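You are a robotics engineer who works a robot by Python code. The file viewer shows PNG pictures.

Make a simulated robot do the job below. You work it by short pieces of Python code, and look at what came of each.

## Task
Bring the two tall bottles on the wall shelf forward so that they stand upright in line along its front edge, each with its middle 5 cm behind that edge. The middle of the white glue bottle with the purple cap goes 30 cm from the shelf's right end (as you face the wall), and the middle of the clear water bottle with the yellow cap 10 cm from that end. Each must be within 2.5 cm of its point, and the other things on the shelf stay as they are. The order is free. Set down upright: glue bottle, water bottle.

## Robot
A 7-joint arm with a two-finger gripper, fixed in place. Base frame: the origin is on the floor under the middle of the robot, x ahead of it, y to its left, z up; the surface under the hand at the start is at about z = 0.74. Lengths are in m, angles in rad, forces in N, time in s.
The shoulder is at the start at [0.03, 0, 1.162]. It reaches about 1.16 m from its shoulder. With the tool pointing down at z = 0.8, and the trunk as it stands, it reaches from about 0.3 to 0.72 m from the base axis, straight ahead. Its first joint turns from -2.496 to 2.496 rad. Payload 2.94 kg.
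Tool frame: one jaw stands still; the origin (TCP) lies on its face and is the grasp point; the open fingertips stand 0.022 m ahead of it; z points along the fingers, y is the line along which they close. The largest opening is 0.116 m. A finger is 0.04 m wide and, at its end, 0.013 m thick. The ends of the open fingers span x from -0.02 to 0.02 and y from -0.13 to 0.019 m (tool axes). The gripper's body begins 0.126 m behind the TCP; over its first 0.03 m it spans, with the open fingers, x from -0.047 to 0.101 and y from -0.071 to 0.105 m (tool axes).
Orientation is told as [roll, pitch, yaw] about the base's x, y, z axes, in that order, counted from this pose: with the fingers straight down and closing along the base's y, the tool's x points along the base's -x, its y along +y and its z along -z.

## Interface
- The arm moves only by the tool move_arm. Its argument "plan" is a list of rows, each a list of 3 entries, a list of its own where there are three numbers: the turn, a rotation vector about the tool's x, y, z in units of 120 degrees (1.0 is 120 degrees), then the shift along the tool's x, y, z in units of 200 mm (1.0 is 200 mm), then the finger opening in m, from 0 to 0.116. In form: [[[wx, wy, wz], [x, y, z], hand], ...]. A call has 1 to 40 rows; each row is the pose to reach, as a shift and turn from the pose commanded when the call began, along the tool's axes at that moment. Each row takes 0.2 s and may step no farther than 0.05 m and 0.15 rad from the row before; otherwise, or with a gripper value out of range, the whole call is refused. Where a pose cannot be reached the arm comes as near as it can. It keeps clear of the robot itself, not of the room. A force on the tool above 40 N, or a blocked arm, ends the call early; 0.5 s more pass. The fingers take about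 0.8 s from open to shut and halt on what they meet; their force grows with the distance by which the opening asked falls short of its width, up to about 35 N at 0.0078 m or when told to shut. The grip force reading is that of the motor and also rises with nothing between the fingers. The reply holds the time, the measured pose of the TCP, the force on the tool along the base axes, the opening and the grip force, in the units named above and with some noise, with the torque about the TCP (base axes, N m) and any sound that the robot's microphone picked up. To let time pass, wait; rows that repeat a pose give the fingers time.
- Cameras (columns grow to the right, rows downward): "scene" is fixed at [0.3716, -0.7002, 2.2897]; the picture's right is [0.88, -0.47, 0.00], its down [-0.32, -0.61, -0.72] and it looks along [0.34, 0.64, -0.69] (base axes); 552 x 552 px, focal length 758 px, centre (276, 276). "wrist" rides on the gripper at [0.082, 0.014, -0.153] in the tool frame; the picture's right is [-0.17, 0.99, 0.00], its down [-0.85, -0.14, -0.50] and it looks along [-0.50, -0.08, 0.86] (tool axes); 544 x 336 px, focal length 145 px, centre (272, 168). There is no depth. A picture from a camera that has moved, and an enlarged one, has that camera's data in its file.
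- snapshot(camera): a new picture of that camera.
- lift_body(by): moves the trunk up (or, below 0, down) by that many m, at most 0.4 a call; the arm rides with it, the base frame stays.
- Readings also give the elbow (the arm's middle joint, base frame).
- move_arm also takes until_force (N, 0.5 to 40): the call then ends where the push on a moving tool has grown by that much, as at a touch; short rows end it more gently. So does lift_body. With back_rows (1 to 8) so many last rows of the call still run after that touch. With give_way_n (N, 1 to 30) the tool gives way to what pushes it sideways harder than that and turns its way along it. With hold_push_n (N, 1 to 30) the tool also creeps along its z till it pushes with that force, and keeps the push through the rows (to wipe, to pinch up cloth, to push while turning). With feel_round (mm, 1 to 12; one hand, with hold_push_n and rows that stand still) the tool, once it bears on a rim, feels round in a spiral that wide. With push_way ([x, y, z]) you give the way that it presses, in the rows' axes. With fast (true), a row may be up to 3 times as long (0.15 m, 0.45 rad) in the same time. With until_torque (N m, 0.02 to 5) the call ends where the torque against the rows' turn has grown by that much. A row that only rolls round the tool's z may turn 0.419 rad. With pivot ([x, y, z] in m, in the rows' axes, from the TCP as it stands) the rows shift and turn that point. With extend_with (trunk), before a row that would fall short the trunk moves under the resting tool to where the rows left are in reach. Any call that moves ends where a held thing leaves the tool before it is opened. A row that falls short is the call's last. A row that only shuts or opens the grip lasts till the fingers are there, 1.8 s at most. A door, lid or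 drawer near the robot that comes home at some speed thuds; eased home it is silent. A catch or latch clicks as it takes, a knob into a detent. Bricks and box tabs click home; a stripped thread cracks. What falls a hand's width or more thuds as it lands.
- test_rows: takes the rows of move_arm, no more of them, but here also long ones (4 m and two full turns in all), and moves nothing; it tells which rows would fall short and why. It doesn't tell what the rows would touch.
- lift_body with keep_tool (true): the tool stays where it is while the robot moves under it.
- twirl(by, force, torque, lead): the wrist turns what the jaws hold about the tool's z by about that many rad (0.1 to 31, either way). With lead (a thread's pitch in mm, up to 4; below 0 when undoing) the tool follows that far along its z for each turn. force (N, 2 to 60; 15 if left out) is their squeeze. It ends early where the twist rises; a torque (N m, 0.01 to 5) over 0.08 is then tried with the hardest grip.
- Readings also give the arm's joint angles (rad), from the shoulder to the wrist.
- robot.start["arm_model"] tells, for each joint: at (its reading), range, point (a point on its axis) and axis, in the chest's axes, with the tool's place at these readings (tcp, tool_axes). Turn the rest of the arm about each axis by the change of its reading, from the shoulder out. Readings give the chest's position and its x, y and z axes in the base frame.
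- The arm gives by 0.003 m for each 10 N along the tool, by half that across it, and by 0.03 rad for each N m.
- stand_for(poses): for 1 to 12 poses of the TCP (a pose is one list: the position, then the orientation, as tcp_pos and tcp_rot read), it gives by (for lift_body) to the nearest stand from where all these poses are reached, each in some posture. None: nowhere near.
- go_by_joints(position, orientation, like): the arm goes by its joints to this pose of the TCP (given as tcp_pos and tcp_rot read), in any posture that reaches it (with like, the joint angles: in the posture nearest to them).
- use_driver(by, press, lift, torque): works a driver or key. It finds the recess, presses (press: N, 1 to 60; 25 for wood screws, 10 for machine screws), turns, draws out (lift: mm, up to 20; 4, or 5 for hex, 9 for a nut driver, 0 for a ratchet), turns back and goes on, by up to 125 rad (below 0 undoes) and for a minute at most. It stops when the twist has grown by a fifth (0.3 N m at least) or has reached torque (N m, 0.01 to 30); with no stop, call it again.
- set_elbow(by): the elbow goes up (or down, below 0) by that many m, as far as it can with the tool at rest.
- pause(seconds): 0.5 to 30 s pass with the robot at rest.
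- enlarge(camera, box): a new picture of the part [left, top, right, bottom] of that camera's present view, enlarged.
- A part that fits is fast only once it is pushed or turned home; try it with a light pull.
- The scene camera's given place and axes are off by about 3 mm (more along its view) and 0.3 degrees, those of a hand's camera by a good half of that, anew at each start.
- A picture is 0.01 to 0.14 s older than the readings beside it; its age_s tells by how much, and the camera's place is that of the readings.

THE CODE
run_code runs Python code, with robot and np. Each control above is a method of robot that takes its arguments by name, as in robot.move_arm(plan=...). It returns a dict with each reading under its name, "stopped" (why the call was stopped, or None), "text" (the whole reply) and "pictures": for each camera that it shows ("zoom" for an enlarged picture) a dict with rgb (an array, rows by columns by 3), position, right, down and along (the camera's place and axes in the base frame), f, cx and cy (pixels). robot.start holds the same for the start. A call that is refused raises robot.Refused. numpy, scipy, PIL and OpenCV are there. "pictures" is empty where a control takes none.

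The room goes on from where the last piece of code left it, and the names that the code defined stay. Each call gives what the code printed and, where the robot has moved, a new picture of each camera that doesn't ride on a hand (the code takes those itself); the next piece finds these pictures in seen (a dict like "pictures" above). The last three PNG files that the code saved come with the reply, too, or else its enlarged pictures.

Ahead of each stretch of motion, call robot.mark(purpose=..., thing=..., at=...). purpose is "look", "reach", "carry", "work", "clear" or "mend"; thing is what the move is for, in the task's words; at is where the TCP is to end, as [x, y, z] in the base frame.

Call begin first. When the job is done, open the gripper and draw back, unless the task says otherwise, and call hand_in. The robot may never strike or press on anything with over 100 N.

Request:
begin()

```text
The code runs in /workdir/runs/start0.
t: 0.0
tcp_pos: [0.348, 0.3508, 1.4471]
tcp_rot: [0.002, 0.0, -0.001]
force: [-0.2, 0.2, -0.1]
torque: [-0.01, 0.0, 0.0]
finger_gap: 0.116
grip_force: 0.1
joint angles: [-0.777, 0.136, -0.028, 0.168, 0.058, 0.686, 0.826]
elbow: [0.1958, 0.1839, 1.7165]
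trunk travel left (down, up): [-0.34, 0.15]
chest position: [0.001, 0.0019, 1.2455]
chest axes: [[1.0, 0.0, -0.0011], [0.0, 1.0, -0.0012], [0.0011, 0.0012, 1.0]]
at 0 s; pictures: scene
```

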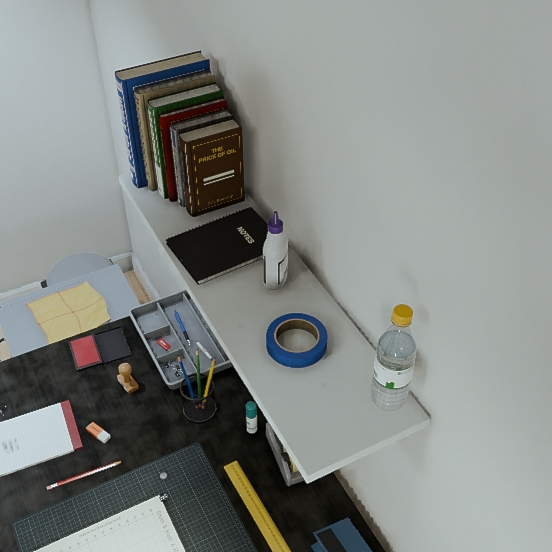

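```python
import json
from PIL import Image
s=robot.start
for k,v in s.items():
    if k!='pictures': print(k, v)
for k,p in s['pictures'].items():
    print(k,{a:b for a,b in p.items() if a!='rgb'})
w=robot.snapshot(camera='wrist')
print({a:b for a,b in w['pictures']['wrist'].items() if a!='rgb'})
Image.fromarray(w['pictures']['wrist']['rgb']).resize((1088,672)).save('w0.png')
z1=robot.enlarge(camera='scene',box=[270,290,460,500])
z2=robot.enlarge(camera='scene',box=[150,180,340,370])
Image.fromarray(z1['pictures']['zoom']['rgb']).save('z1.png')
Image.fromarray(z2['pictures']['zoom']['rgb']).save('z2.png')
for z in (z1,z2): print({a:b for a,b in z['pictures']['zoom'].items() if a!='rgb'}, z['pictures']['zoom']['rgb'].shape)
```

```text
stopped None
text t: 0.0
tcp_pos: [0.348, 0.3508, 1.4471]
tcp_rot: [0.002, 0.0, -0.001]
force: [-0.2, 0.2, -0.1]
torque: [-0.01, 0.0, 0.0]
finger_gap: 0.116
grip_force: 0.1
joint angles: [-0.777, 0.136, -0.028, 0.168, 0.058, 0.686, 0.826]
elbow: [0.1958, 0.1839, 1.7165]
trunk travel left (down, up): [-0.34, 0.15]
chest position: [0.001, 0.0019, 1.2455]
chest axes: [[1.0, 0.0, -0.0011], [0.0, 1.0, -0.0012], [0.0011, 0.0012, 1.0]]
t 0.0
tcp_pos [0.348, 0.3508, 1.4471]
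tcp_rot [0.002, 0.0, -0.001]
force [-0.2, 0.2, -0.1]
torque [-0.01, 0.0, 0.0]
finger_gap 0.116
grip_force 0.1
joint angles [-0.777, 0.136, -0.028, 0.168, 0.058, 0.686, 0.826]
elbow [0.1958, 0.1839, 1.7165]
trunk travel left (down, up) [-0.34, 0.15]
chest position [0.001, 0.0019, 1.2455]
chest axes [[1.0, 0.0, -0.0011], [0.0, 1.0, -0.0012], [0.0011, 0.0012, 1.0]]
arm_model {'at': [-0.77632, 0.13666, -0.02758, 0.16773, 0.05725, 0.68626, 0.82537], 'range': [[-2.46091, 2.46091], [-0.41888, 0.64577], [-0.62832, 0.62832], [-0.29671, 0.64577], [-2.86234, 2.86234], [-0.68068, 0.68068], [-3.00197, 3.00197]], 'point': [[0.0287, -0.0014, -0.084], [0.0482, 0.0177, 0.1343], [0.0855, 0.057, 0.2594], [0.1926, 0.1821, 0.4707], [0.2334, 0.2263, 0.5028], [0.3446, 0.3468, 0.4656], [0.3447, 0.3469, 0.4056]], 'axis': [[0.0011, 0.0012, -1.0], [-2.1021, 2.1404, 0.0003], [1.3096, 1.2863, -0.7941], [-2.861, 2.7882, -0.2018], [0.5984, 0.6481, 0.471], [-2.2042, 2.0351, 0.0], [0.0015, 0.0016, -1.0]], 'slides': [False, False, False, False, False, False, False], 'tcp': [0.345, 0.3472, 0.2026], 'tool_axes': [[-1.0, 0.0001, -0.0015], [0.0001, 1.0, 0.0016], [0.0015, 0.0016, -1.0]]}
scene {'position': array([ 0.3716, -0.7002,  2.2897]), 'right': array([ 0.8849, -0.4658,  0.    ]), 'down': array([-0.3227, -0.613 , -0.7211]), 'along': array([ 0.3359,  0.6381, -0.6928]), 'f': 758.3, 'cx': 276.0, 'cy': 276.0, 'age_s': 0.096}
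wrist {'position': array([0.2647, 0.3644, 1.5975]), 'right': array([ 1.658e-01,  9.862e-01, -3.000e-04]), 'down': array([ 0.8525, -0.1431,  0.5028]), 'along': array([ 0.4958, -0.0837, -0.8644]), 'f': 145.1, 'cx': 272.0, 'cy': 168.0, 'age_s': 0.034}
{'position': array([0.2647, 0.3644, 1.5975]), 'right': array([ 1.658e-01,  9.862e-01, -3.000e-04]), 'down': array([ 0.8525, -0.1431,  0.5028]), 'along': array([ 0.4958, -0.0837, -0.8644]), 'f': 145.1, 'cx': 272.0, 'cy': 168.0, 'age_s': 0.034}
{'position': array([ 0.3716, -0.7002,  2.2897]), 'right': array([ 0.8849, -0.4658,  0.    ]), 'down': array([-0.3227, -0.613 , -0.7211]), 'along': array([ 0.3359,  0.6381, -0.6928]), 'f': 1993.3, 'cx': 42.1, 'cy': -36.8, 'age_s': 0.096} (552, 552, 3)
{'position': array([ 0.3716, -0.7002,  2.2897]), 'right': array([ 0.8849, -0.4658,  0.    ]), 'down': array([-0.3227, -0.613 , -0.7211]), 'along': array([ 0.3359,  0.6381, -0.6928]), 'f': 2203.1, 'cx': 366.1, 'cy': 278.9, 'age_s': 0.096} (552, 552, 3)
at 0 s; pictures: w0.png, z1.png, z2.png
```

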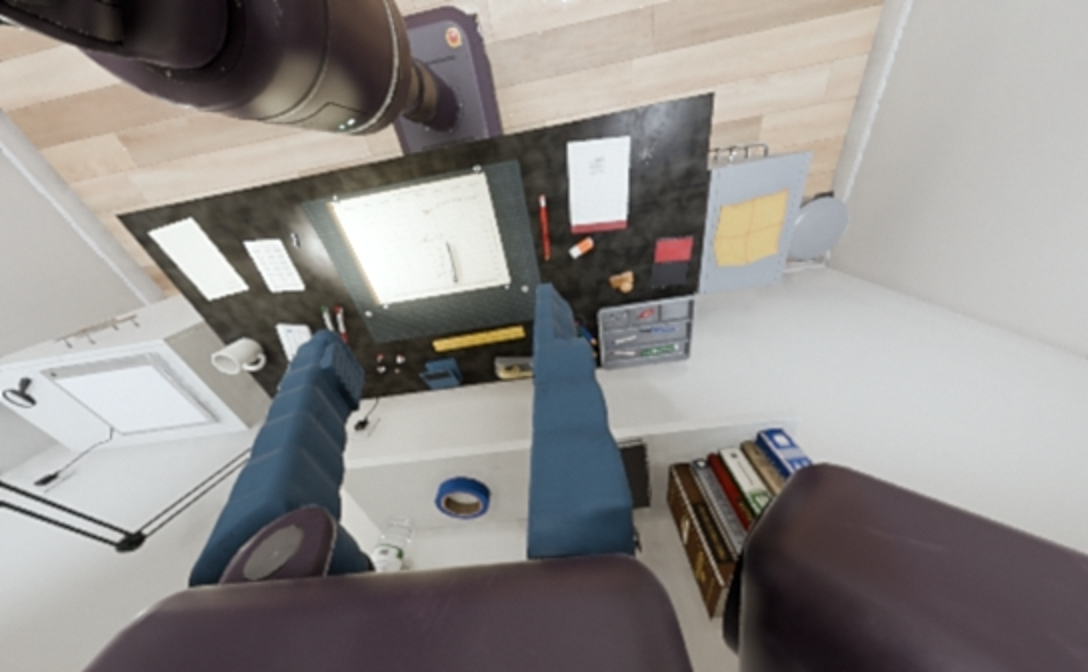

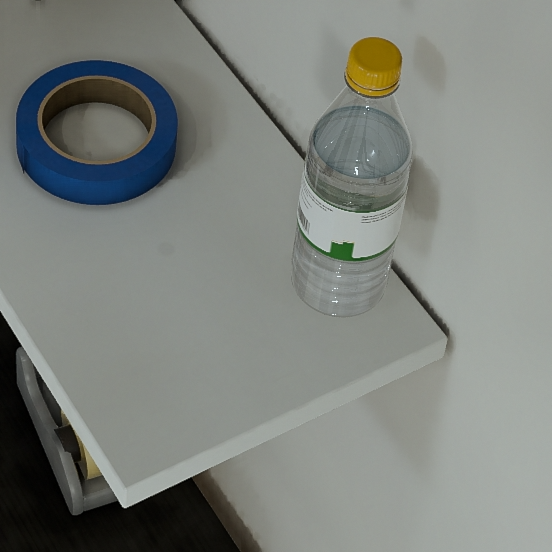

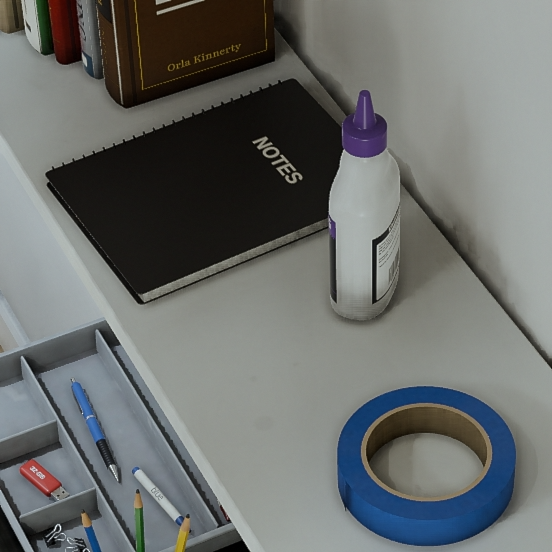

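```python
def ray(p,u,v):
    d=np.array(p['along'])+np.array(p['right'])*(u-p['cx'])/p['f']+np.array(p['down'])*(v-p['cy'])/p['f']
    return np.array(p['position']),d/np.linalg.norm(d)
def atz(p,u,v,z):
    o,d=ray(p,u,v); return o+d*(z-o[2])/d[2]
def proj(p,X):
    r=np.array(X)-p['position']; a=r@p['along']
    return np.stack([p['cx']+p['f']*(r@p['right'])/a, p['cy']+p['f']*(r@p['down'])/a],-1)
def tri(*obs):
    A=np.zeros((3,3));b=np.zeros(3);R=[]
    for p,u,v in obs:
        o,d=ray(p,u,v);M=np.eye(3)-np.outer(d,d);A+=M;b+=M@o;R.append((M,o))
    X=np.linalg.solve(A,b)
    return X,[float(np.linalg.norm(M@(X-o))) for M,o in R]
def zoom(cam,box,name=None):
    p=robot.enlarge(camera=cam,box=box)['pictures']['zoom']
    if name: Image.fromarray(p['rgb']).save(name)
    return p
S0=s['pictures']['scene'];W0=w['pictures']['wrist'];Z1=z1['pictures']['zoom'];Z2=z2['pictures']['zoom']
wa=zoom('wrist',[160,205,280,295],'wa.png')
wb=zoom('wrist',[295,190,425,290],'wb.png')
Z3=zoom('scene',[100,40,290,230],'z3.png')
print(wa['rgb'].shape,wb['rgb'].shape)
```

```text
(336, 544, 3) (336, 544, 3)
at 0 s; pictures: wa.png, wb.png, z3.png
```

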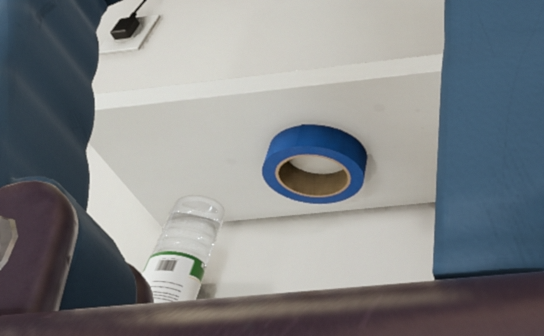

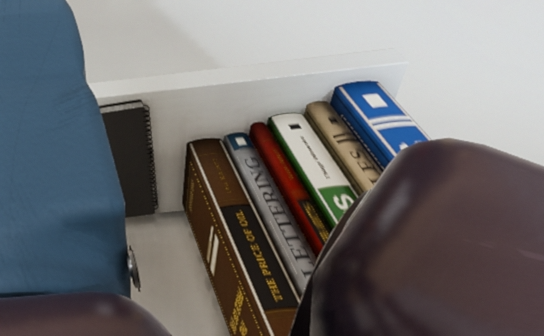

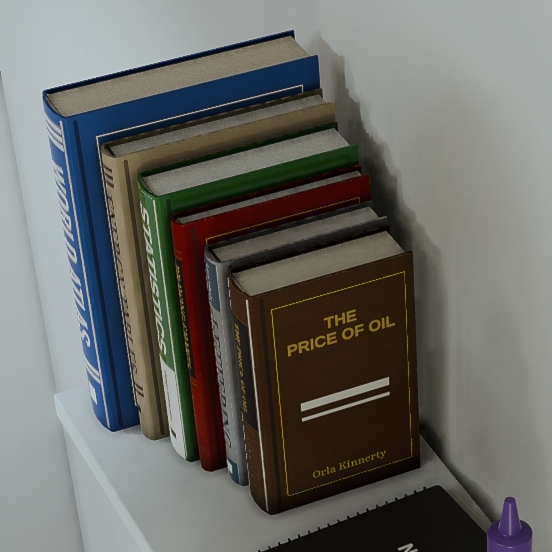

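```python
print('tape',tri((Z1,96.5,119.5),(wa,313,176)))
print('shelf far',tri((Z3,55,394),(wb,408,63)))
print('nb',tri((Z2,46,173),(wb,146,106)))
print('book',tri((Z3,272,515),(wb,188,142)))
for z in (1.12,1.14,1.16,1.18,1.2,1.22):
    print(z)
    print(' scene FR',atz(Z1,127,488,z).round(4),'BR',atz(Z1,447,336,z).round(4),'FL',atz(Z3,55,394,z).round(4),'f',atz(Z1,0,290,z).round(4))
    print(' wrist front',atz(wa,96,109,z).round(4),atz(wa,440,70,z).round(4),atz(wb,408,63,z).round(4),'right',atz(wa,90,146,z).round(4),atz(wa,160,225,z).round(4),'back',atz(wa,230,221,z).round(4),atz(wa,430,203,z).round(4))
```

```text
tape (array([0.83332347, 0.09684965, 1.25356185]), [0.0012751128147096922, 0.0012751128147097026])
shelf far (array([0.71898597, 0.75078112, 1.22588164]), [0.0010272511119216047, 0.0010272511119215405])
nb (array([0.7275164 , 0.47504157, 1.23656306]), [0.0009607078156508748, 0.0009607078156510074])
book (array([0.81315662, 0.52790914, 1.22600835]), [0.0008794215667227914, 0.0008794215667229694])
1.12
 scene FR [ 0.7541 -0.0948  1.12  ] BR [ 1.015  -0.0941  1.12  ] FL [0.7541 0.8971 1.12  ] f [0.7528 0.0893 1.12  ]
 wrist front [ 0.845  -0.2546  1.12  ] [0.8448 0.2319 1.12  ] [0.8468 0.859  1.12  ] right [ 0.923  -0.3065  1.12  ] [ 1.1466 -0.3032  1.12  ] back [ 1.154  -0.1829  1.12  ] [1.1554 0.1556 1.12  ]
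1.14
 scene FR [ 0.7476 -0.1051  1.14  ] BR [ 1.004  -0.1045  1.14  ] FL [0.7475 0.8698 1.14  ] f [0.7463 0.0758 1.14  ]
 wrist front [ 0.8207 -0.2287  1.14  ] [0.8205 0.2375 1.14  ] [0.8225 0.8383 1.14  ] right [ 0.8955 -0.2784  1.14  ] [ 1.1097 -0.2752  1.14  ] back [ 1.1168 -0.16    1.14  ] [1.1181 0.1643 1.14  ]
1.16
 scene FR [ 0.741  -0.1155  1.16  ] BR [ 0.993  -0.1149  1.16  ] FL [0.741  0.8424 1.16  ] f [0.7398 0.0623 1.16  ]
 wrist front [ 0.7964 -0.2027  1.16  ] [0.7962 0.243  1.16  ] [0.7981 0.8176 1.16  ] right [ 0.8679 -0.2503  1.16  ] [ 1.0728 -0.2473  1.16  ] back [ 1.0795 -0.137   1.16  ] [1.0808 0.173  1.16  ]
1.18
 scene FR [ 0.7345 -0.1258  1.18  ] BR [ 0.982  -0.1252  1.18  ] FL [0.7345 0.8151 1.18  ] f [0.7332 0.0488 1.18  ]
 wrist front [ 0.7721 -0.1768  1.18  ] [0.7719 0.2486 1.18  ] [0.7737 0.7969 1.18  ] right [ 0.8403 -0.2222  1.18  ] [ 1.0358 -0.2193  1.18  ] back [ 1.0423 -0.1141  1.18  ] [1.0435 0.1818 1.18  ]
1.2
 scene FR [ 0.7279 -0.1362  1.2   ] BR [ 0.971  -0.1356  1.2   ] FL [0.7279 0.7878 1.2   ] f [0.7267 0.0353 1.2   ]
 wrist front [ 0.7478 -0.1509  1.2   ] [0.7476 0.2541 1.2   ] [0.7493 0.7762 1.2   ] right [ 0.8127 -0.1941  1.2   ] [ 0.9989 -0.1914  1.2   ] back [ 1.005  -0.0912  1.2   ] [1.0062 0.1905 1.2   ]
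1.22
 scene FR [ 0.7214 -0.1465  1.22  ] BR [ 0.96  -0.146  1.22 ] FL [0.7214 0.7605 1.22  ] f [0.7202 0.0218 1.22  ]
 wrist front [ 0.7235 -0.125   1.22  ] [0.7233 0.2597 1.22  ] [0.7249 0.7554 1.22  ] right [ 0.7852 -0.166   1.22  ] [ 0.9619 -0.1634  1.22  ] back [ 0.9678 -0.0683  1.22  ] [0.9688 0.1993 1.22  ]
at 0 s; pictures: none, as the robot has not moved
```

```python
ZG=zoom('scene',[228,203,324,299],'zg.png')
ZW=zoom('scene',[335,297,455,417],'zw.png')
```

```text
at 0 s; pictures: zg.png, zw.png
```

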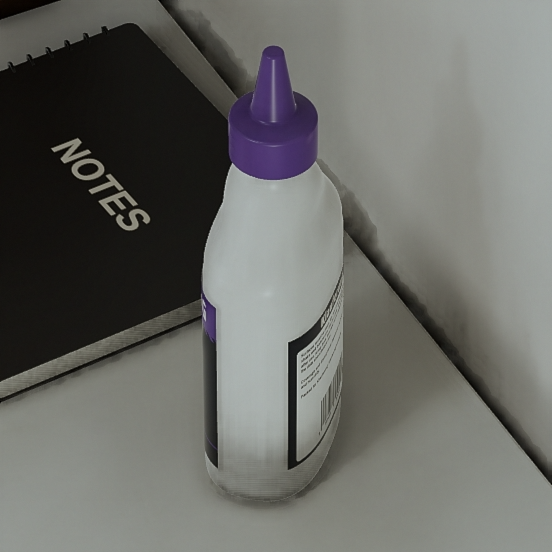

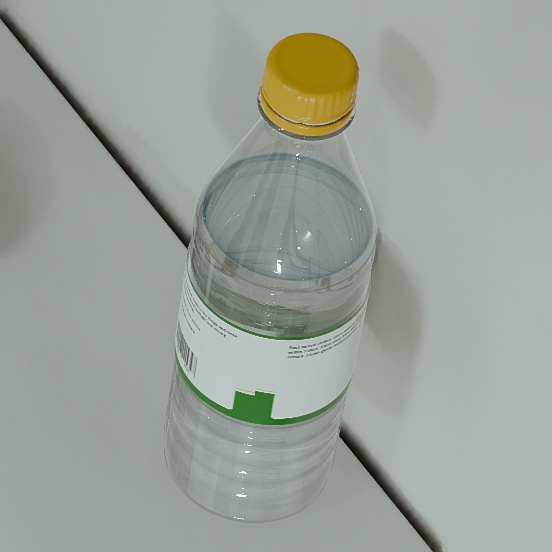

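```python
import cv2
from scipy.optimize import least_squares
ZS=1.226
# water: base outline
pts=[(166,465),(175,486),(200,507),(225,517),(250,521),(280,518),(305,507),(325,485)]
for dz in (0,0.005):
    P=np.array([atz(ZW,u,v,ZS+dz)[:2] for u,v in pts])
    r=least_squares(lambda c:np.linalg.norm(P-c[:2],axis=1)-c[2],[0.9,-0.1,0.03]);print(dz,r.x,r.fun.round(4))
for z in (1.40,1.41,1.42,1.43,1.44,1.45): print(z,atz(ZW,312,63,z).round(4), np.linalg.norm(atz(ZW,266,57,z)-atz(ZW,358,71,z)))
print('wrist water base',atz(wa,198,196,ZS+.003),atz(wa,170,212,ZS+.005),atz(wa,224,210,ZS+.005))
pts=[(207,470),(215,487),(235,498),(265,502),(290,498),(310,483),(328,462),(337,440)]
print(np.array([atz(ZG,u,v,ZS+0.002)[:2] for u,v in pts]).round(4))
for z in (1.38,1.39,1.40,1.41,1.42): print(z,atz(ZG,273,50,z).round(4))
```

```text
0 [ 0.92074638 -0.0769281   0.03169406] [-0.0005  0.0005  0.0003 -0.0001 -0.0002 -0.0001  0.      0.0001]
0.005 [ 0.91816507 -0.07985784  0.03154508] [-0.0004  0.0005  0.0003 -0.0001 -0.0002 -0.0001  0.      0.0001]
1.4 [ 0.9467 -0.0479  1.4   ] 0.03222492138198138
1.41 [ 0.9402 -0.0552  1.41  ] 0.03186272152380484
1.42 [ 0.9338 -0.0625  1.42  ] 0.03150052166562799
1.43 [ 0.9273 -0.0699  1.43  ] 0.031138321807451207
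1.44 [ 0.9208 -0.0772  1.44  ] 0.030776121949274596
1.45 [ 0.9144 -0.0845  1.45  ] 0.030413922091097986
wrist water base [ 0.88959815 -0.07464428  1.229     ] [ 0.91463672 -0.12183012  1.231     ] [ 0.92143515 -0.05317699  1.231     ]
[[0.8534 0.2666]
 [0.8521 0.2578]
 [0.8557 0.2498]
 [0.864  0.2433]
 [0.8725 0.241 ]
 [0.8821 0.2442]
 [0.8925 0.2505]
 [0.9005 0.2587]]
1.38 [0.8939 0.2941 1.38  ]
1.39 [0.8882 0.2832 1.39  ]
1.4 [0.8824 0.2723 1.4   ]
1.41 [0.8767 0.2613 1.41  ]
1.42 [0.8709 0.2504 1.42  ]
at 0 s; pictures: none, as the robot has not moved
```

```python
ims=[zoom('scene',[228,203,320,295]) for i in range(4)]
ZG2=ims[0]
av=np.mean([p['rgb'].astype(float) for p in ims],0)
crop=np.clip(av[150:552,130:430]*1.6,0,255).astype(np.uint8)
Image.fromarray(crop).resize((900,1206),Image.BICUBIC).save('g.png')
```

```text
at 0 s; pictures: g.png
```

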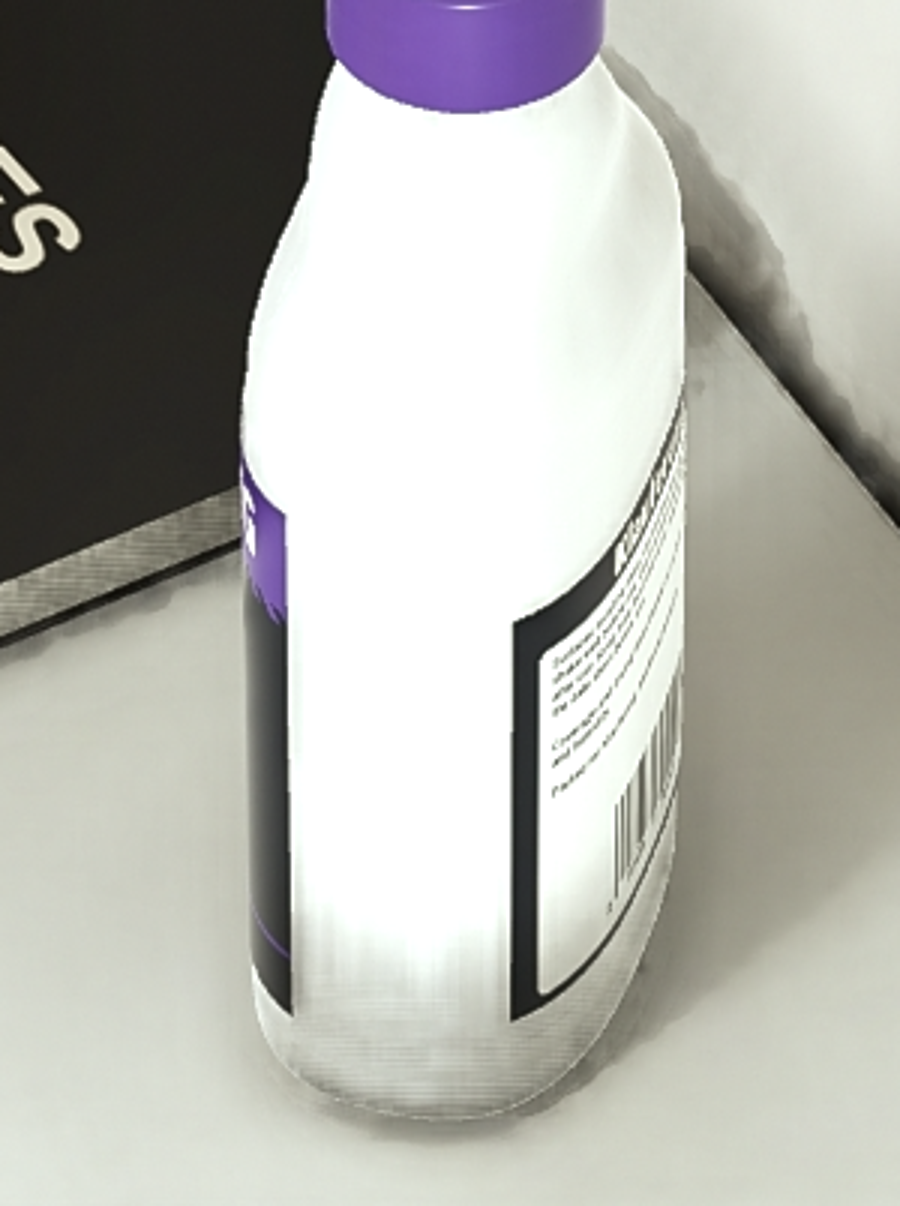

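```python
cv=lambda u,v:(130+u/3,150+v/3)
base=[(255,1015),(270,1055),(300,1085),(350,1108),(420,1121),(480,1115),(540,1092),(590,1045),(630,980),(660,910)]
lab=[(513,622),(560,590),(600,555),(640,492),(665,440),(682,392)]
from scipy.spatial import cKDTree
tt=np.linspace(0,2*np.pi,2000)
def ell(c,z,n=2):
    x=c[2]*np.sign(np.cos(tt))*abs(np.cos(tt))**(2/n);y=c[3]*np.sign(np.sin(tt))*abs(np.sin(tt))**(2/n)
    return np.stack([c[0]+x*np.cos(c[4])-y*np.sin(c[4]),c[1]+x*np.sin(c[4])+y*np.cos(c[4]),0*tt+z],1)
def res(c,n):
    r=[]
    def sd(P):
        q=P[:2]-c[:2];x=q@[np.cos(c[4]),np.sin(c[4])];y=q@[-np.sin(c[4]),np.cos(c[4])]
        k=(abs(x/c[2])**n+abs(y/c[3])**n)**(1/n);return np.hypot(x,y)*(1-1/k)
    r+=[sd(atz(ZG2,*cv(*p),ZS+0.005)) for p in base]
    r+=[sd(atz(ZG2,*cv(*p),c[5])) for p in lab]
    U=proj(ZG2,ell(c,c[5],n))
    r+=[(U[:,0].min()-cv(241,0)[0])*0.00033*2,(U[:,0].max()-cv(686,0)[0])*0.00033*2]
    r+=list((atz(ZG,273,50,c[6])[:2]-c[:2])*2)
    return np.array(r)*1000
for n in (2,2.3,2.6):
    r=least_squares(res,[0.88,0.27,0.033,0.02,0.8,1.32,1.40],args=(n,),x_scale=[.01,.01,.01,.01,1,.01,.01]);print(n,r.x.round(4),np.degrees(r.x[4]),r.cost)
from scipy.spatial.transform import Rotation as Rot
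R0=np.array([[-1,0,0],[0,1,0],[0,0,-1.]])
def Rof(rpy): return Rot.from_euler('xyz',rpy).as_matrix()@R0
def rpyof(R): return Rot.from_matrix(R@R0.T).as_euler('xyz')
am=s['arm_model']
def fk(q,chest=None,full=False):
    R=np.eye(3);t=np.zeros(3);P=[]
    for i in range(7):
        p=np.array(am['point'][i]);P.append(R@p+t)
        Ri=Rot.from_rotvec(np.array(am['axis'][i])*(q[i]-am['at'][i])).as_matrix()
        t=t+R@(p-Ri@p);R=R@Ri
    X=R@np.array(am['tcp'])+t;RR=R@np.array(am['tool_axes']).T
    c=np.array(s['chest position']) if chest is None else np.array(chest)
    if full: return X+c,RR,np.array(P)+c
    return X+c,RR
print(fk(s['joint angles'],full=True))
print([np.linalg.norm(a) for a in am['axis']])
```

```text
2 [0.8824 0.2727 0.0391 0.023  0.8587 1.303  1.3997] 49.201680592462814 2.818867942631814
2.3 [0.8821 0.2717 0.0372 0.0221 0.8351 1.3034 1.4005] 47.84992919930326 0.49047782045152843
2.6 [0.8806 0.2687 0.0334 0.0209 0.7687 1.3036 1.4033] 44.04398087007194 0.48333567254245025
(array([0.34535744, 0.34938436, 1.44871473]), array([[-9.99997201e-01, -5.83903590e-04,  2.74088372e-03],
       [-5.78933840e-04,  9.99997504e-01,  2.68880865e-03],
       [-2.74260631e-03,  2.68706487e-03, -9.99995034e-01]]), array([[2.97000000e-02, 5.00000000e-04, 1.16150000e+00],
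       [4.91868293e-02, 1.96134188e-02, 1.37980000e+00],
       [8.62833205e-02, 5.87651035e-02, 1.50500697e+00],
       [1.92843567e-01, 1.83796279e-01, 1.71662037e+00],
       [2.33562631e-01, 2.28033248e-01, 1.74877217e+00],
       [3.44631072e-01, 3.48697996e-01, 1.71171344e+00],
       [3.44805520e-01, 3.48863338e-01, 1.65171375e+00]]))
[np.float64(1.0000013249991222), np.float64(3.0000227765802046), np.float64(2.000053664280036), np.float64(4.000012934979086), np.float64(0.999978584770694), np.float64(3.000021608255514), np.float64(1.0000024049971081)]
at 0 s; pictures: none, as the robot has not moved
```

```python
def Rside(head,pitch=0,up=True):
    h=np.radians(head);p=np.radians(pitch)
    z=np.array([np.cos(h)*np.cos(p),np.sin(h)*np.cos(p),-np.sin(p)])
    y=np.array([np.sin(h),-np.cos(h),0])*(1 if up else -1)
    return np.stack([np.cross(y,z),y,z],1)
G=np.array([0.8815,0.270]);Wb=np.array([0.920,-0.078])
def pose(P,R): return [float(x) for x in list(P)+list(rpyof(R))]
import warnings;warnings.filterwarnings('ignore')
for up in (True,False):
  for pit in (0,10,20):
    out=[]
    for h in (15,25,30,35,40,46):
        R=Rside(h,pit,up);P=np.r_[G,1.295]+R[:,1]*0.023
        r=robot.stand_for(poses=[pose(P,R)]);out.append((h,r.get('by')))
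    print('glue',up,pit,out)
    out=[]
    for h in (-25,-15,-5,5,15):
        R=Rside(h,pit,up);P=np.r_[Wb,1.335]+R[:,1]*0.032
        r=robot.stand_for(poses=[pose(P,R)]);out.append((h,r.get('by')))
    print('water',up,pit,out)
print(r)
p=zoom('wrist',[80,130,340,300]);Image.fromarray(p['rgb']).resize((1088,672),Image.BICUBIC).save('jaw.png');JZ=p
```

```text
glue True 0 [(15, 0.0), (25, 0.0), (30, 0.0), (35, 0.0), (40, 0.0), (46, 0.0)]
water True 0 [(-25, 0.0), (-15, 0.0), (-5, 0.0), (5, 0.0), (15, 0.0)]
glue True 10 [(15, 0.0), (25, 0.0), (30, 0.0), (35, 0.0), (40, 0.0), (46, 0.0)]
water True 10 [(-25, 0.0), (-15, 0.0), (-5, 0.0), (5, 0.0), (15, 0.0)]
glue True 20 [(15, 0.0), (25, 0.0), (30, 0.0), (35, 0.0), (40, 0.0), (46, 0.1)]
water True 20 [(-25, 0.0), (-15, 0.0), (-5, 0.0), (5, 0.0), (15, 0.1)]
glue False 0 [(15, 0.0), (25, 0.0), (30, 0.0), (35, 0.0), (40, 0.0), (46, 0.0)]
water False 0 [(-25, 0.0), (-15, 0.0), (-5, 0.0), (5, 0.0), (15, 0.0)]
glue False 10 [(15, 0.0), (25, 0.0), (30, 0.0), (35, 0.0), (40, 0.0), (46, 0.0)]
water False 10 [(-25, 0.0), (-15, 0.0), (-5, 0.0), (5, 0.0), (15, 0.0)]
glue False 20 [(15, 0.0), (25, 0.0), (30, 0.0), (35, 0.0), (40, 0.0), (46, 0.0)]
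water False 20 [(-25, 0.1), (-15, 0.0), (-5, 0.0), (5, 0.0), (15, 0.0)]
{'stopped': None, 'text': 'by: 0.0', 'by': 0.0, 'pictures': {}}
at 0 s; pictures: scene, jaw.png
```

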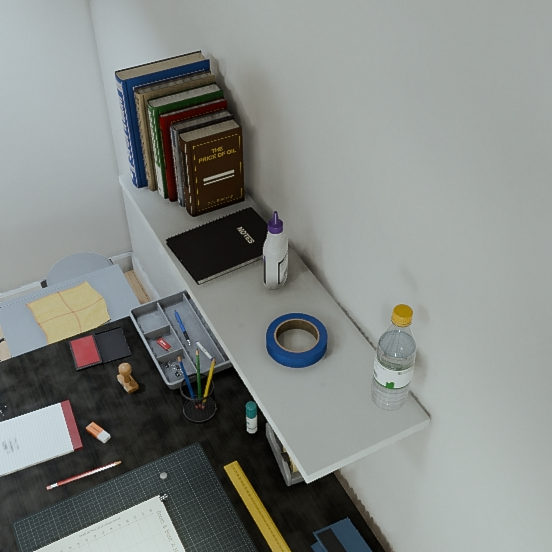

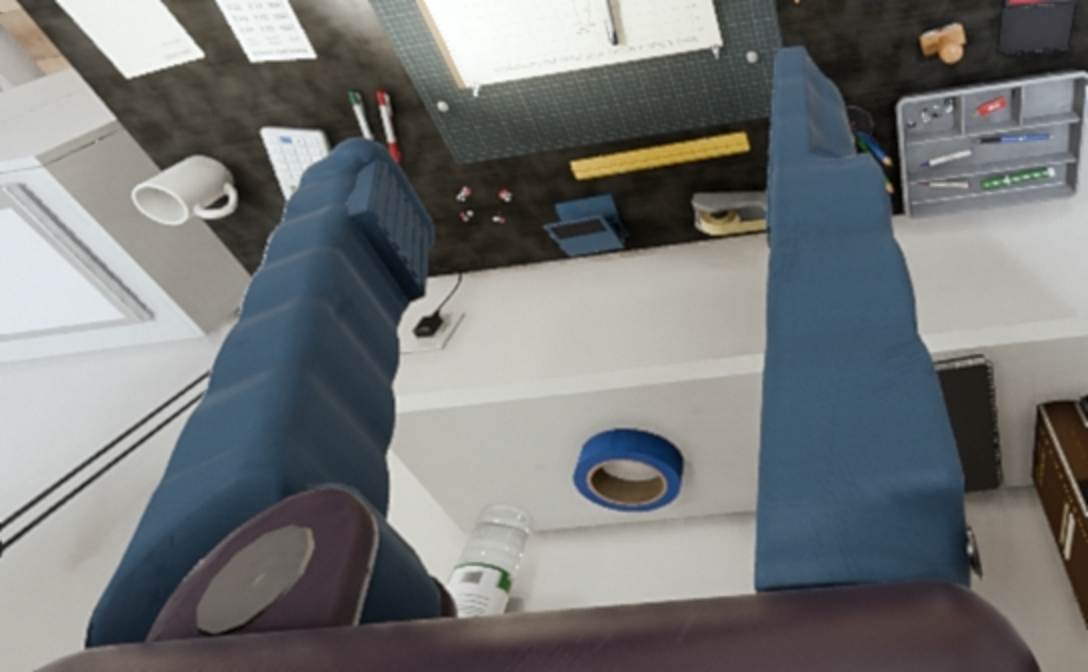

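```python
def totool(p,st):
    R=Rof(st['tcp_rot']);P=np.array(st['tcp_pos'])
    q=dict(p);q['position']=R.T@(p['position']-P)
    for k in('right','down','along'):q[k]=R.T@p[k]
    return q
def atx(p,u,v,x):
    o,d=ray(p,u,v); return o+d*(x-o[0])/d[0]
JT=totool(JZ,s)
for nm,u,v,x in [('pad n tip',372,157,.018),('pad n back',358,212,.018),('pad f tip',433,230,-.018),('pad f back',420,290,-.018),('disc',255,578,.03),('disc',255,578,.04),('fix tip',778,48,.02),('fix base',757,588,.02),('fix base out',965,575,.02)]:
    print(nm,atx(JT,u/2,v/2,x).round(4))
T=np.array([atz(Z1,u,v,1.252)[:2] for u,v in [(16,122),(96,60),(177,117),(45,75),(150,77),(100,181)]])
r=least_squares(lambda c:np.linalg.norm(T-c[:2],axis=1)-c[2],[0.83,0.1,0.05]);print('tape',r.x,r.fun.round(4))
def rows_from(P0,Rc,poses):
    return [[list(map(float,Rot.from_matrix(Rc.T@R).as_rotvec()/np.radians(120))),list(map(float,Rc.T@(np.array(P)-P0)/0.2)),float(g)] for P,R,g in poses]
P0=np.array(s['tcp_pos']);Rc=Rof(s['tcp_rot'])
for h in (30,40):
  for pit in (5,12):
    R=Rside(h,pit);Pg=np.r_[G,1.30]+R[:,1]*0.03;Pp=Pg-R[:,2]*0.12
    rv=Rot.from_matrix(Rc.T@R).as_rotvec()
    poses=[(P0+(Pp-P0)*t,Rc@Rot.from_rotvec(rv*t).as_matrix(),0.1) for t in np.linspace(0,1,25)[1:]]+[(Pp+(Pg-Pp)*t,R,0.1) for t in (.33,.66,1)]
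    print(h,pit,np.degrees(np.linalg.norm(rv)),robot.test_rows(plan=rows_from(P0,Rc,poses)))
```

```text
pad n tip [ 0.018  -0.1222 -0.0055]
pad n back [ 0.018  -0.1047 -0.0366]
pad f tip [-0.018  -0.128   0.0064]
pad f back [-0.018  -0.114  -0.0249]
disc [ 0.03   -0.0466 -0.1239]
disc [ 0.04   -0.0353 -0.1288]
fix tip [ 0.02   -0.0008  0.0269]
fix base [ 0.02    0.     -0.1237]
fix base out [ 0.02    0.0199 -0.1239]
tape [0.83546431 0.09949366 0.05580585] [ 0.0003  0.0007  0.0001 -0.0007 -0.0003 -0.0001]
30 5 157.8808163040939 {'stopped': None, 'text': 'every row is in reach', 'every row is in reach': '', 'pictures': {}}
30 12 156.677711578119 {'stopped': None, 'text': 'every row is in reach', 'every row is in reach': '', 'pictures': {}}
40 5 150.6726468793366 {'stopped': None, 'text': 'every row is in reach', 'every row is in reach': '', 'pictures': {}}
40 12 149.05738157411525 {'stopped': None, 'text': 'every row is in reach', 'every row is in reach': '', 'pictures': {}}
at 0 s; pictures: scene
```

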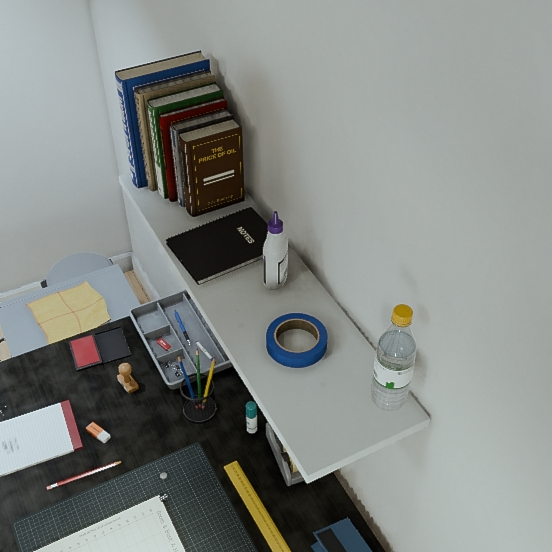

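```python
GT=np.array([0.765,0.152]);WT=np.array([0.768,-0.051])
def slerp(Ra,Rb,t): return Ra@Rot.from_rotvec(Rot.from_matrix(Ra.T@Rb).as_rotvec()*t).as_matrix()
for h,pit,hw,pw in [(42,15,0,10),(42,12,0,10),(44,15,5,12),(38,15,10,10)]:
    R=Rside(h,pit);Pg=np.r_[G,1.298]+R[:,1]*0.022;Pp=Pg-R[:,2]*0.14
    poses=[(P0+(Pp-P0)*t,slerp(Rc,R,min(1,t*1.25)),0.08) for t in np.linspace(0,1,16)[1:]]+[(Pp+(Pg-Pp)*t,R,0.08) for t in (.5,1)]
    up=np.array([0,0,0.04]);Pt=np.r_[GT,1.298]+R[:,1]*0.022
    poses+=[(Pg+up,R,.08),(Pt+up,R,.08),(Pt,R,.08),(Pt-R[:,2]*0.09,R,.08)]
    Rw=Rside(hw,pw);Pw=np.r_[Wb,1.335]+Rw[:,1]*0.032;Pwt=np.r_[WT,1.335]+Rw[:,1]*0.032
    poses+=[(Pw-Rw[:,2]*0.16,Rw,.1),(Pw,Rw,.1),(Pw+up/2,Rw,.1),(Pwt+up/2,Rw,.1),(Pwt,Rw,.1),(Pwt-Rw[:,2]*0.14,Rw,.1)]
    print(h,pit,len(poses),robot.test_rows(plan=rows_from(P0,Rc,poses))['text'])
```

```text
42 15 27 would fall short: row 27 (row 27: joint 4 at its end (1 is at the shoulder); short by 0.028 m and 0.0 rad; the last pose is in reach with the trunk moved by -0.05 m; with extend_with the robot looks for a place from which the rows are in reach)
42 12 27 would fall short: row 27 (row 27: joint 4 at its end (1 is at the shoulder); short by 0.028 m and 0.0 rad; the last pose is in reach with the trunk moved by -0.05 m; with extend_with the robot looks for a place from which the rows are in reach)
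44 15 27 every row is in reach
38 15 27 would fall short: row 12 (row 12: joint 3 at its end (1 is at the shoulder); short by 0.014 m and 0.105 rad; another posture of the arm reaches the last pose; with extend_with the robot looks for a place from which the rows are in reach)
at 0 s; pictures: scene
```

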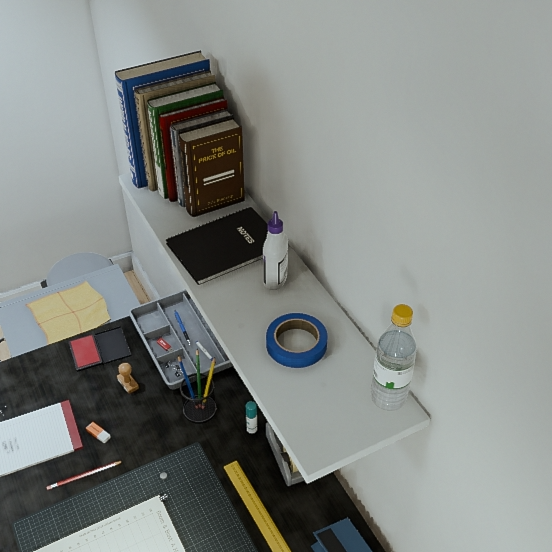

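```python
def ease(n,a=0.2):
    t=(np.arange(n)+.5)/n;v=np.minimum(1,np.minimum(t,1-t)/a+0.15);return np.cumsum(v)/v.sum()
def bez(C,t):
    C=[np.array(c,float) for c in C]
    while len(C)>1:C=[a*(1-t)+b*t for a,b in zip(C[:-1],C[1:])]
    return C[0]
def curve(C,Ra,Rb,ga,gb,n,rot=(0,1),gr=(0,1),a=0.2):
    ts=np.linspace(0,1,400);X=np.array([bez(C,t) for t in ts]);L=np.r_[0,np.cumsum(np.linalg.norm(np.diff(X,axis=0),axis=1))];L/=L[-1]
    f=lambda u,r:float(np.clip((u-r[0])/(r[1]-r[0]),0,1))
    return [(bez(C,np.interp(u,L,ts)),slerp(Ra,Rb,f(u,rot)),ga+(gb-ga)*f(u,gr)) for u in ease(n,a)]
cmd={'P':P0.copy(),'R':Rc.copy(),'g':0.116}
def steps(poses):
    P,R=cmd['P'],cmd['R'];o=[]
    for p,r,g in poses:
        o.append((np.linalg.norm(p-P),Rot.from_matrix(R.T@r).magnitude()));P,R=p,r
    return np.max(o,0).round(3)
def test(poses): return robot.test_rows(plan=rows_from(cmd['P'],cmd['R'],poses))['text']
def go(poses,**k):
    r=robot.move_arm(plan=rows_from(cmd['P'],cmd['R'],poses),**k)
    if r['stopped']: cmd.update(P=np.array(r['tcp_pos']),R=Rof(r['tcp_rot']),g=poses[-1][2])
    else: cmd.update(P=np.array(poses[-1][0]),R=poses[-1][1],g=poses[-1][2])
    print(r['text']);print('cmd',cmd['P'].round(4),'rot err',Rot.from_matrix(Rof(r['tcp_rot'])@cmd['R'].T).as_rotvec().round(4))
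    return r
Rg=Rside(44,15);Pg=np.r_[G,1.298]+Rg[:,1]*0.022
Pp=Pg+Rg[:,1]*0.012-Rg[:,2]*0.11
path=curve([P0,P0+[0.15,-0.13,0],Pp-Rg[:,2]*0.16,Pp],Rc,Rg,0.116,0.085,23,rot=(0,0.92))
print(steps(path))
hp=np.array([[x,y,z] for x in(-.02,.02) for y in(-.13,.019) for z in(.022,)]+[[x,y,z] for x in(-.047,.101) for y in(-.071,.105) for z in(-.126,-.2)])
for p,r,g in path[::2]:
    X=p+hp@r.T;print(p.round(3),'minz',X[:,2].min().round(3),'maxx',X[:,0].max().round(3))
Pt=np.r_[GT,1.298]+Rg[:,1]*0.022
Rw=Rside(5,12);Pw=np.r_[Wb,1.335]+Rw[:,1]*0.032;Pwt=np.r_[WT,1.335]+Rw[:,1]*0.032
rest=[(Pg,Rg,.08),(Pg+up,Rg,.08),(Pt+up,Rg,.08),(Pt,Rg,.08),(Pt-Rg[:,2]*0.09,Rg,.08),(Pw-Rw[:,2]*0.16,Rw,.1),(Pw,Rw,.1),(Pw+up/2,Rw,.1),(Pwt+up/2,Rw,.1),(Pwt,Rw,.1),(Pwt-Rw[:,2]*0.12,Rw,.1)]
print(test(path+rest))
```

```text
[0.029 0.14 ]
[0.354 0.346 1.447] minz 1.422 maxx 0.405
[0.379 0.324 1.446] minz 1.408 maxx 0.45
[0.422 0.289 1.442] minz 1.385 maxx 0.516
[0.468 0.255 1.435] minz 1.363 maxx 0.574
[0.515 0.223 1.425] minz 1.344 maxx 0.622
[0.563 0.193 1.413] minz 1.33 maxx 0.663
[0.613 0.167 1.399] minz 1.32 maxx 0.697
[0.665 0.148 1.384] minz 1.314 maxx 0.723
[0.719 0.137 1.366] minz 1.312 maxx 0.747
[0.773 0.141 1.347] minz 1.313 maxx 0.804
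[0.813 0.159 1.332] minz 1.307 maxx 0.845
[0.829 0.172 1.326] minz 1.301 maxx 0.861
every row is in reach
at 0 s; pictures: scene
```

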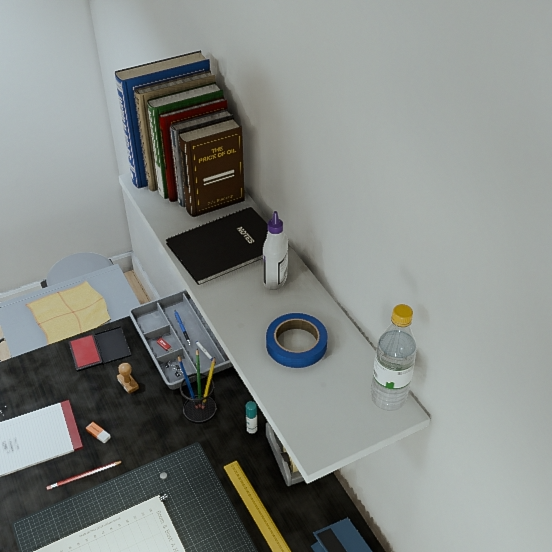

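```python
robot.mark(purpose='reach',thing='white glue bottle with the purple cap',at=[float(x) for x in Pg])
r1=go(path)
w1=robot.snapshot(camera='wrist');W1=w1['pictures']['wrist']
Image.fromarray(W1['rgb']).resize((1088,672),Image.BICUBIC).save('w1.png')
```

```text
t: 5.9
tcp_pos: [0.8285, 0.1715, 1.3259]
tcp_rot: [0.02, 1.305, -2.349]
force: [-0.7, 1.1, 0.3]
torque: [0.01, 0.04, -0.01]
finger_gap: 0.0859
grip_force: 0.1
joint angles: [-0.531, 0.251, 0.51, 0.251, 0.871, 0.239, 1.281]
elbow: [0.4064, -0.0571, 1.4911]
joints allow a turn about the tool's z of: [1.92, -4.363]
trunk travel left (down, up): [-0.34, 0.15]
chest position: [0.0036, 0.0001, 1.2451]
chest axes: [[1.0, 0.0, -0.0021], [0.0, 1.0, 0.0], [0.0021, 0.0, 1.0]]
cmd [0.8287 0.1717 1.3265] rot err [-0.0065 -0.0008  0.0053]
at 6 s; pictures: scene, w1.png
```

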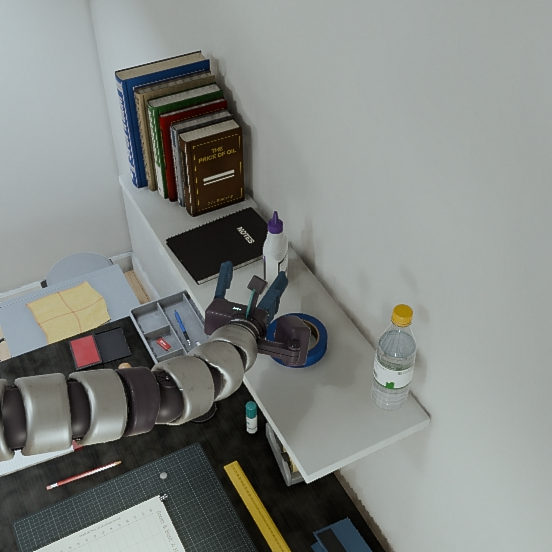

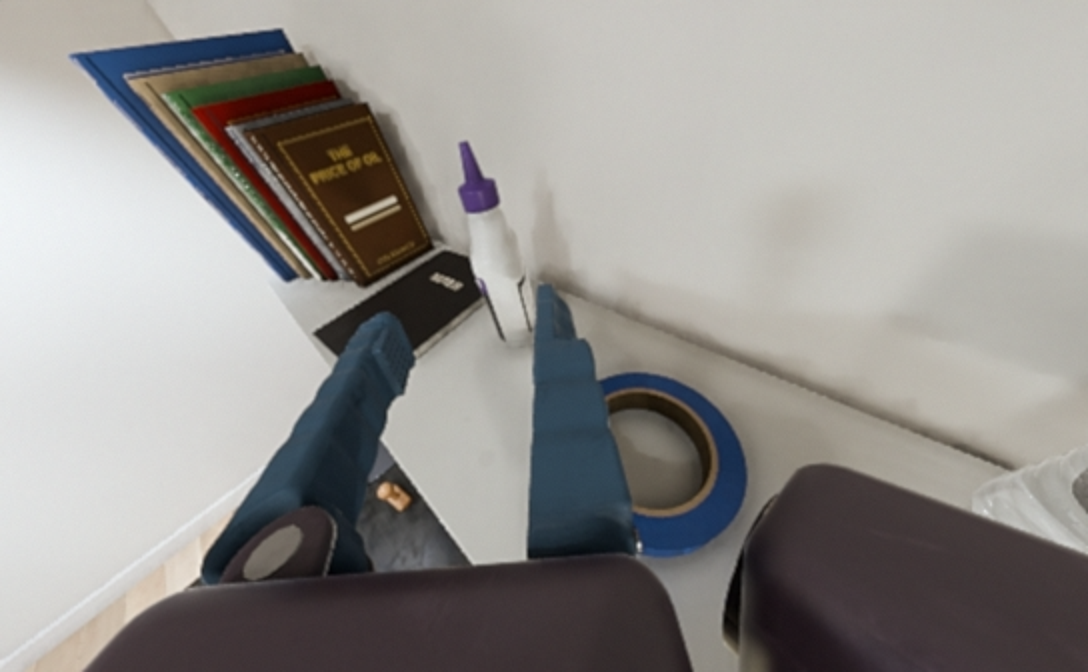

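```python
WG=zoom('wrist',[160,62,350,180]);
def overlay(p,curves,name,k=2):
    im=np.array(Image.fromarray(p['rgb']).resize((p['rgb'].shape[1]*k,p['rgb'].shape[0]*k),Image.BICUBIC))
    for c in curves:
        for u in proj(p,c)*k:
            if np.all(abs(u)<5000): cv2.circle(im,(int(round(u[0])),int(round(u[1]))),1,(255,0,0),-1)
    Image.fromarray(im).save(name)
cg=[0.8815,0.270,0.035,0.0215,np.radians(46)]
overlay(WG,[ell(cg,1.231,2.4)[::60],ell(cg,1.3035,2.4)[::60],np.array([[0.8815,0.270,1.402]])],'wg.png')
zz=zoom('scene',[180,200,350,390],'sg.png')
print(tri((ZG,273,50),(W1,464.5/2,143/2)))
print(tri((Z2,46,173),(W1,313/2,334/2)))
print([atz(W1,u/2,v/2,ZS).round(4) for u,v in [(468,560),(385,445),(1000,466),(600,305)]])
```

```text
(array([0.87796632, 0.26696616, 1.40589008]), [0.0015096230144100275, 0.001509623014410086])
(array([0.72423885, 0.4641903 , 1.24697007]), [0.0004698906550667637, 0.00046989065506683063])
[array([0.7124, 0.1531, 1.226 ]), array([0.713 , 0.2734, 1.226 ]), array([ 0.9579, -0.0649,  1.226 ]), array([0.9597, 0.221 , 1.226 ])]
at 6 s; pictures: wg.png, sg.png
```

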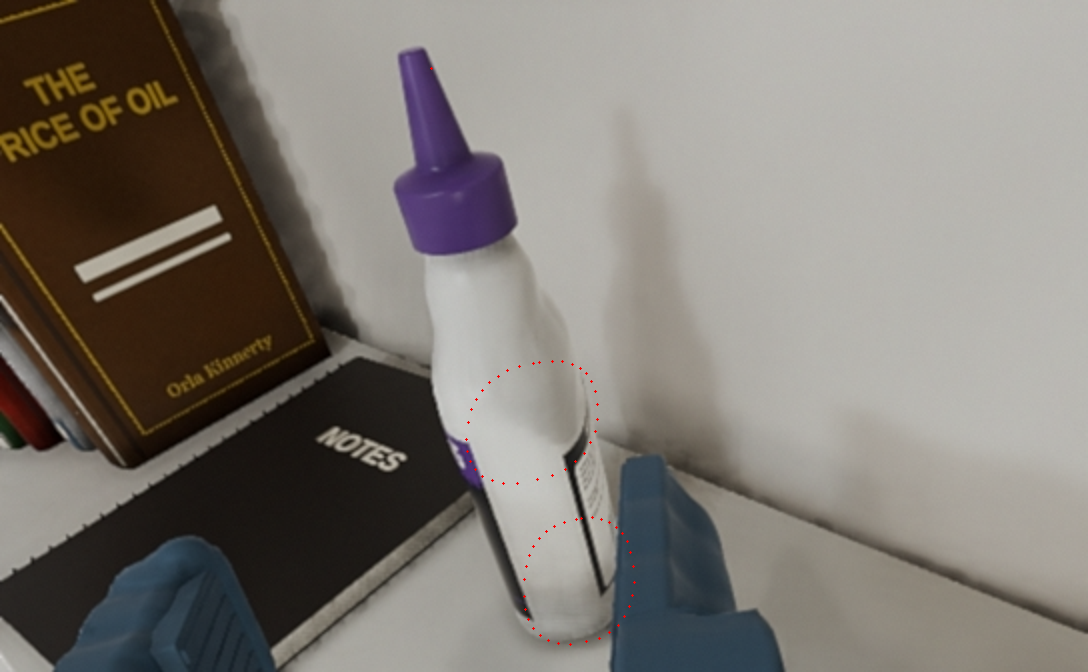

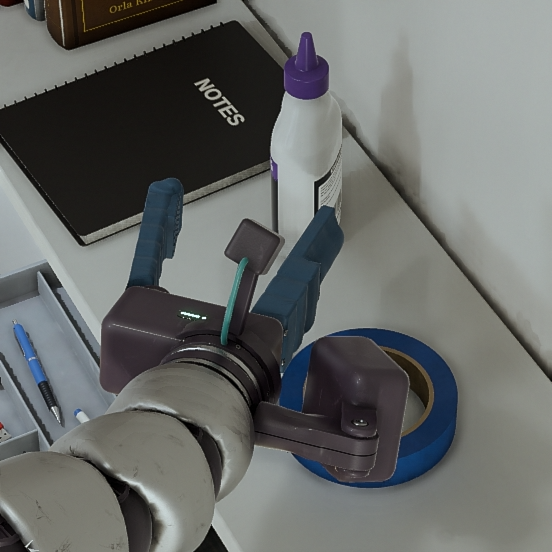

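```python
print('tip',tri((ZG,273,50),(WG,412/2,51/2)))
a=tri((ZG2,*cv(513,622)),(WG,563/2,458/2));b=tri((ZG2,*cv(286,516)),(WG,466/2,442/2))
c=tri((ZG2,*cv(511,1021)),(WG,602/2,595/2));d=tri((ZG2,*cv(292,1014)),(WG,533/2,620/2))
for x in(a,b,c,d):print(x)
print('book corner',tri((Z3,272,515),(WG,128/2,467/2)))
fw=np.array([np.cos(np.radians(44)),np.sin(np.radians(44)),0]);rt=Rg[:,1]
C=np.array([0.878,0.268,0])
for nm,u,v in [('tip',412,51),('L',441,425),('R',587,405),('L',490,545),('R',612,520),('capL',403,215),('capR',510,195)]:
    o,dd=ray(WG,u/2,v/2);t=((C-o)@fw)/(dd@fw);X=o+t*dd;print(nm,X.round(4),'lat',((X-np.r_[G,0])@rt).round(4))
WT_=totool(WG,w1)
print(atx(WT_,623/2,462/2,0.02),atx(WT_,611/2,660/2,0.02))
```

```text
tip (array([0.8773276 , 0.26622077, 1.40671596]), [0.0017319102260898271, 0.0017319102260898193])
(array([0.8695136 , 0.23999421, 1.30480411]), [0.0018877629216225939, 0.0018877629216228417])
(array([0.84420439, 0.24473487, 1.32589745]), [0.0022975389771963946, 0.002297538977196562])
(array([0.87690545, 0.25123194, 1.23277592]), [0.0015465730375522, 0.0015465730375521067])
(array([0.87602587, 0.30426463, 1.18833227]), [0.0017415924873202884, 0.0017415924873203945])
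book corner (array([0.80574041, 0.50781835, 1.24423238]), [0.0004101072318143173, 0.0004101072318144918])
tip [0.8771 0.2689 1.4066] lat -0.0023
L [0.8589 0.2877 1.3079] lat -0.0284
R [0.8919 0.2536 1.3067] lat 0.019
L [0.8596 0.287  1.2559] lat -0.0274
R [0.8915 0.2541 1.2591] lat 0.0184
capL [0.8666 0.2798 1.3718] lat -0.0174
capR [0.8868 0.2589 1.3719] lat 0.0117
Traceback (most recent call last):
  File "code14", line 11, in <module>
    WT_=totool(WG,w1)
  File "code9", line 3, in totool
    R=Rof(st['tcp_rot']);P=np.array(st['tcp_pos'])
          ~~^^^^^^^^^^^
KeyError: 'tcp_rot'
at 6 s; pictures: none, as the robot has not moved
```

```python
WT_=totool(WG,r1)
print(atx(WT_,623/2,462/2,0.02),atx(WT_,611/2,660/2,0.02))
Pg=np.r_[G,1.297]+rt*0.020-fw*0.003
path=curve([cmd['P'],cmd['P']+Rg[:,2]*0.06,Pg+rt*0.008-Rg[:,2]*0.01,Pg],Rg,Rg,0.085,0.07,8,gr=(0.6,1),a=0.35)
path+=[(Pg,Rg,0.055),(Pg,Rg,0.046),(Pg,Rg,0.039)]
print(steps(path))
robot.mark(purpose='reach',thing='white glue bottle with the purple cap',at=[float(x) for x in Pg])
r2=go(path)
def wpic(name):
    p=robot.snapshot(camera='wrist')['pictures']['wrist']
    Image.fromarray(p['rgb']).resize((1088,672),Image.BICUBIC).save(name);return p
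W2=wpic('w2.png');S2=zoom('scene',[200,190,340,330],'s2.png')
```

```text
[0.02       0.00034137 0.01603157] [ 0.02       -0.00019283 -0.0601755 ]
[0.018 0.   ]
t: 9.6
tcp_pos: [0.8925, 0.2522, 1.298]
tcp_rot: [-0.01, 1.31, -2.381]
force: [-0.5, -1.1, -0.5]
mean force: [0.11, -0.02, 0.08]
torque: [-0.02, -0.04, -0.01]
finger_gap: 0.0412
grip_force: 6.7
joint angles: [-0.639, 0.372, 0.428, 0.147, 1.105, 0.271, 1.459]
elbow: [0.4601, 0.0367, 1.4421]
joints allow a turn about the tool's z of: [1.745, -5.236]
trunk travel left (down, up): [-0.34, 0.15]
chest position: [0.0044, 0.0011, 1.2443]
chest axes: [[1.0, 0.0, -0.0026], [0.0, 1.0, -0.0006], [0.0026, 0.0006, 1.0]]
cmd [0.8932 0.2535 1.297 ] rot err [0.0026 0.0011 0.0023]
at 10 s; pictures: scene, w2.png, s2.png
```

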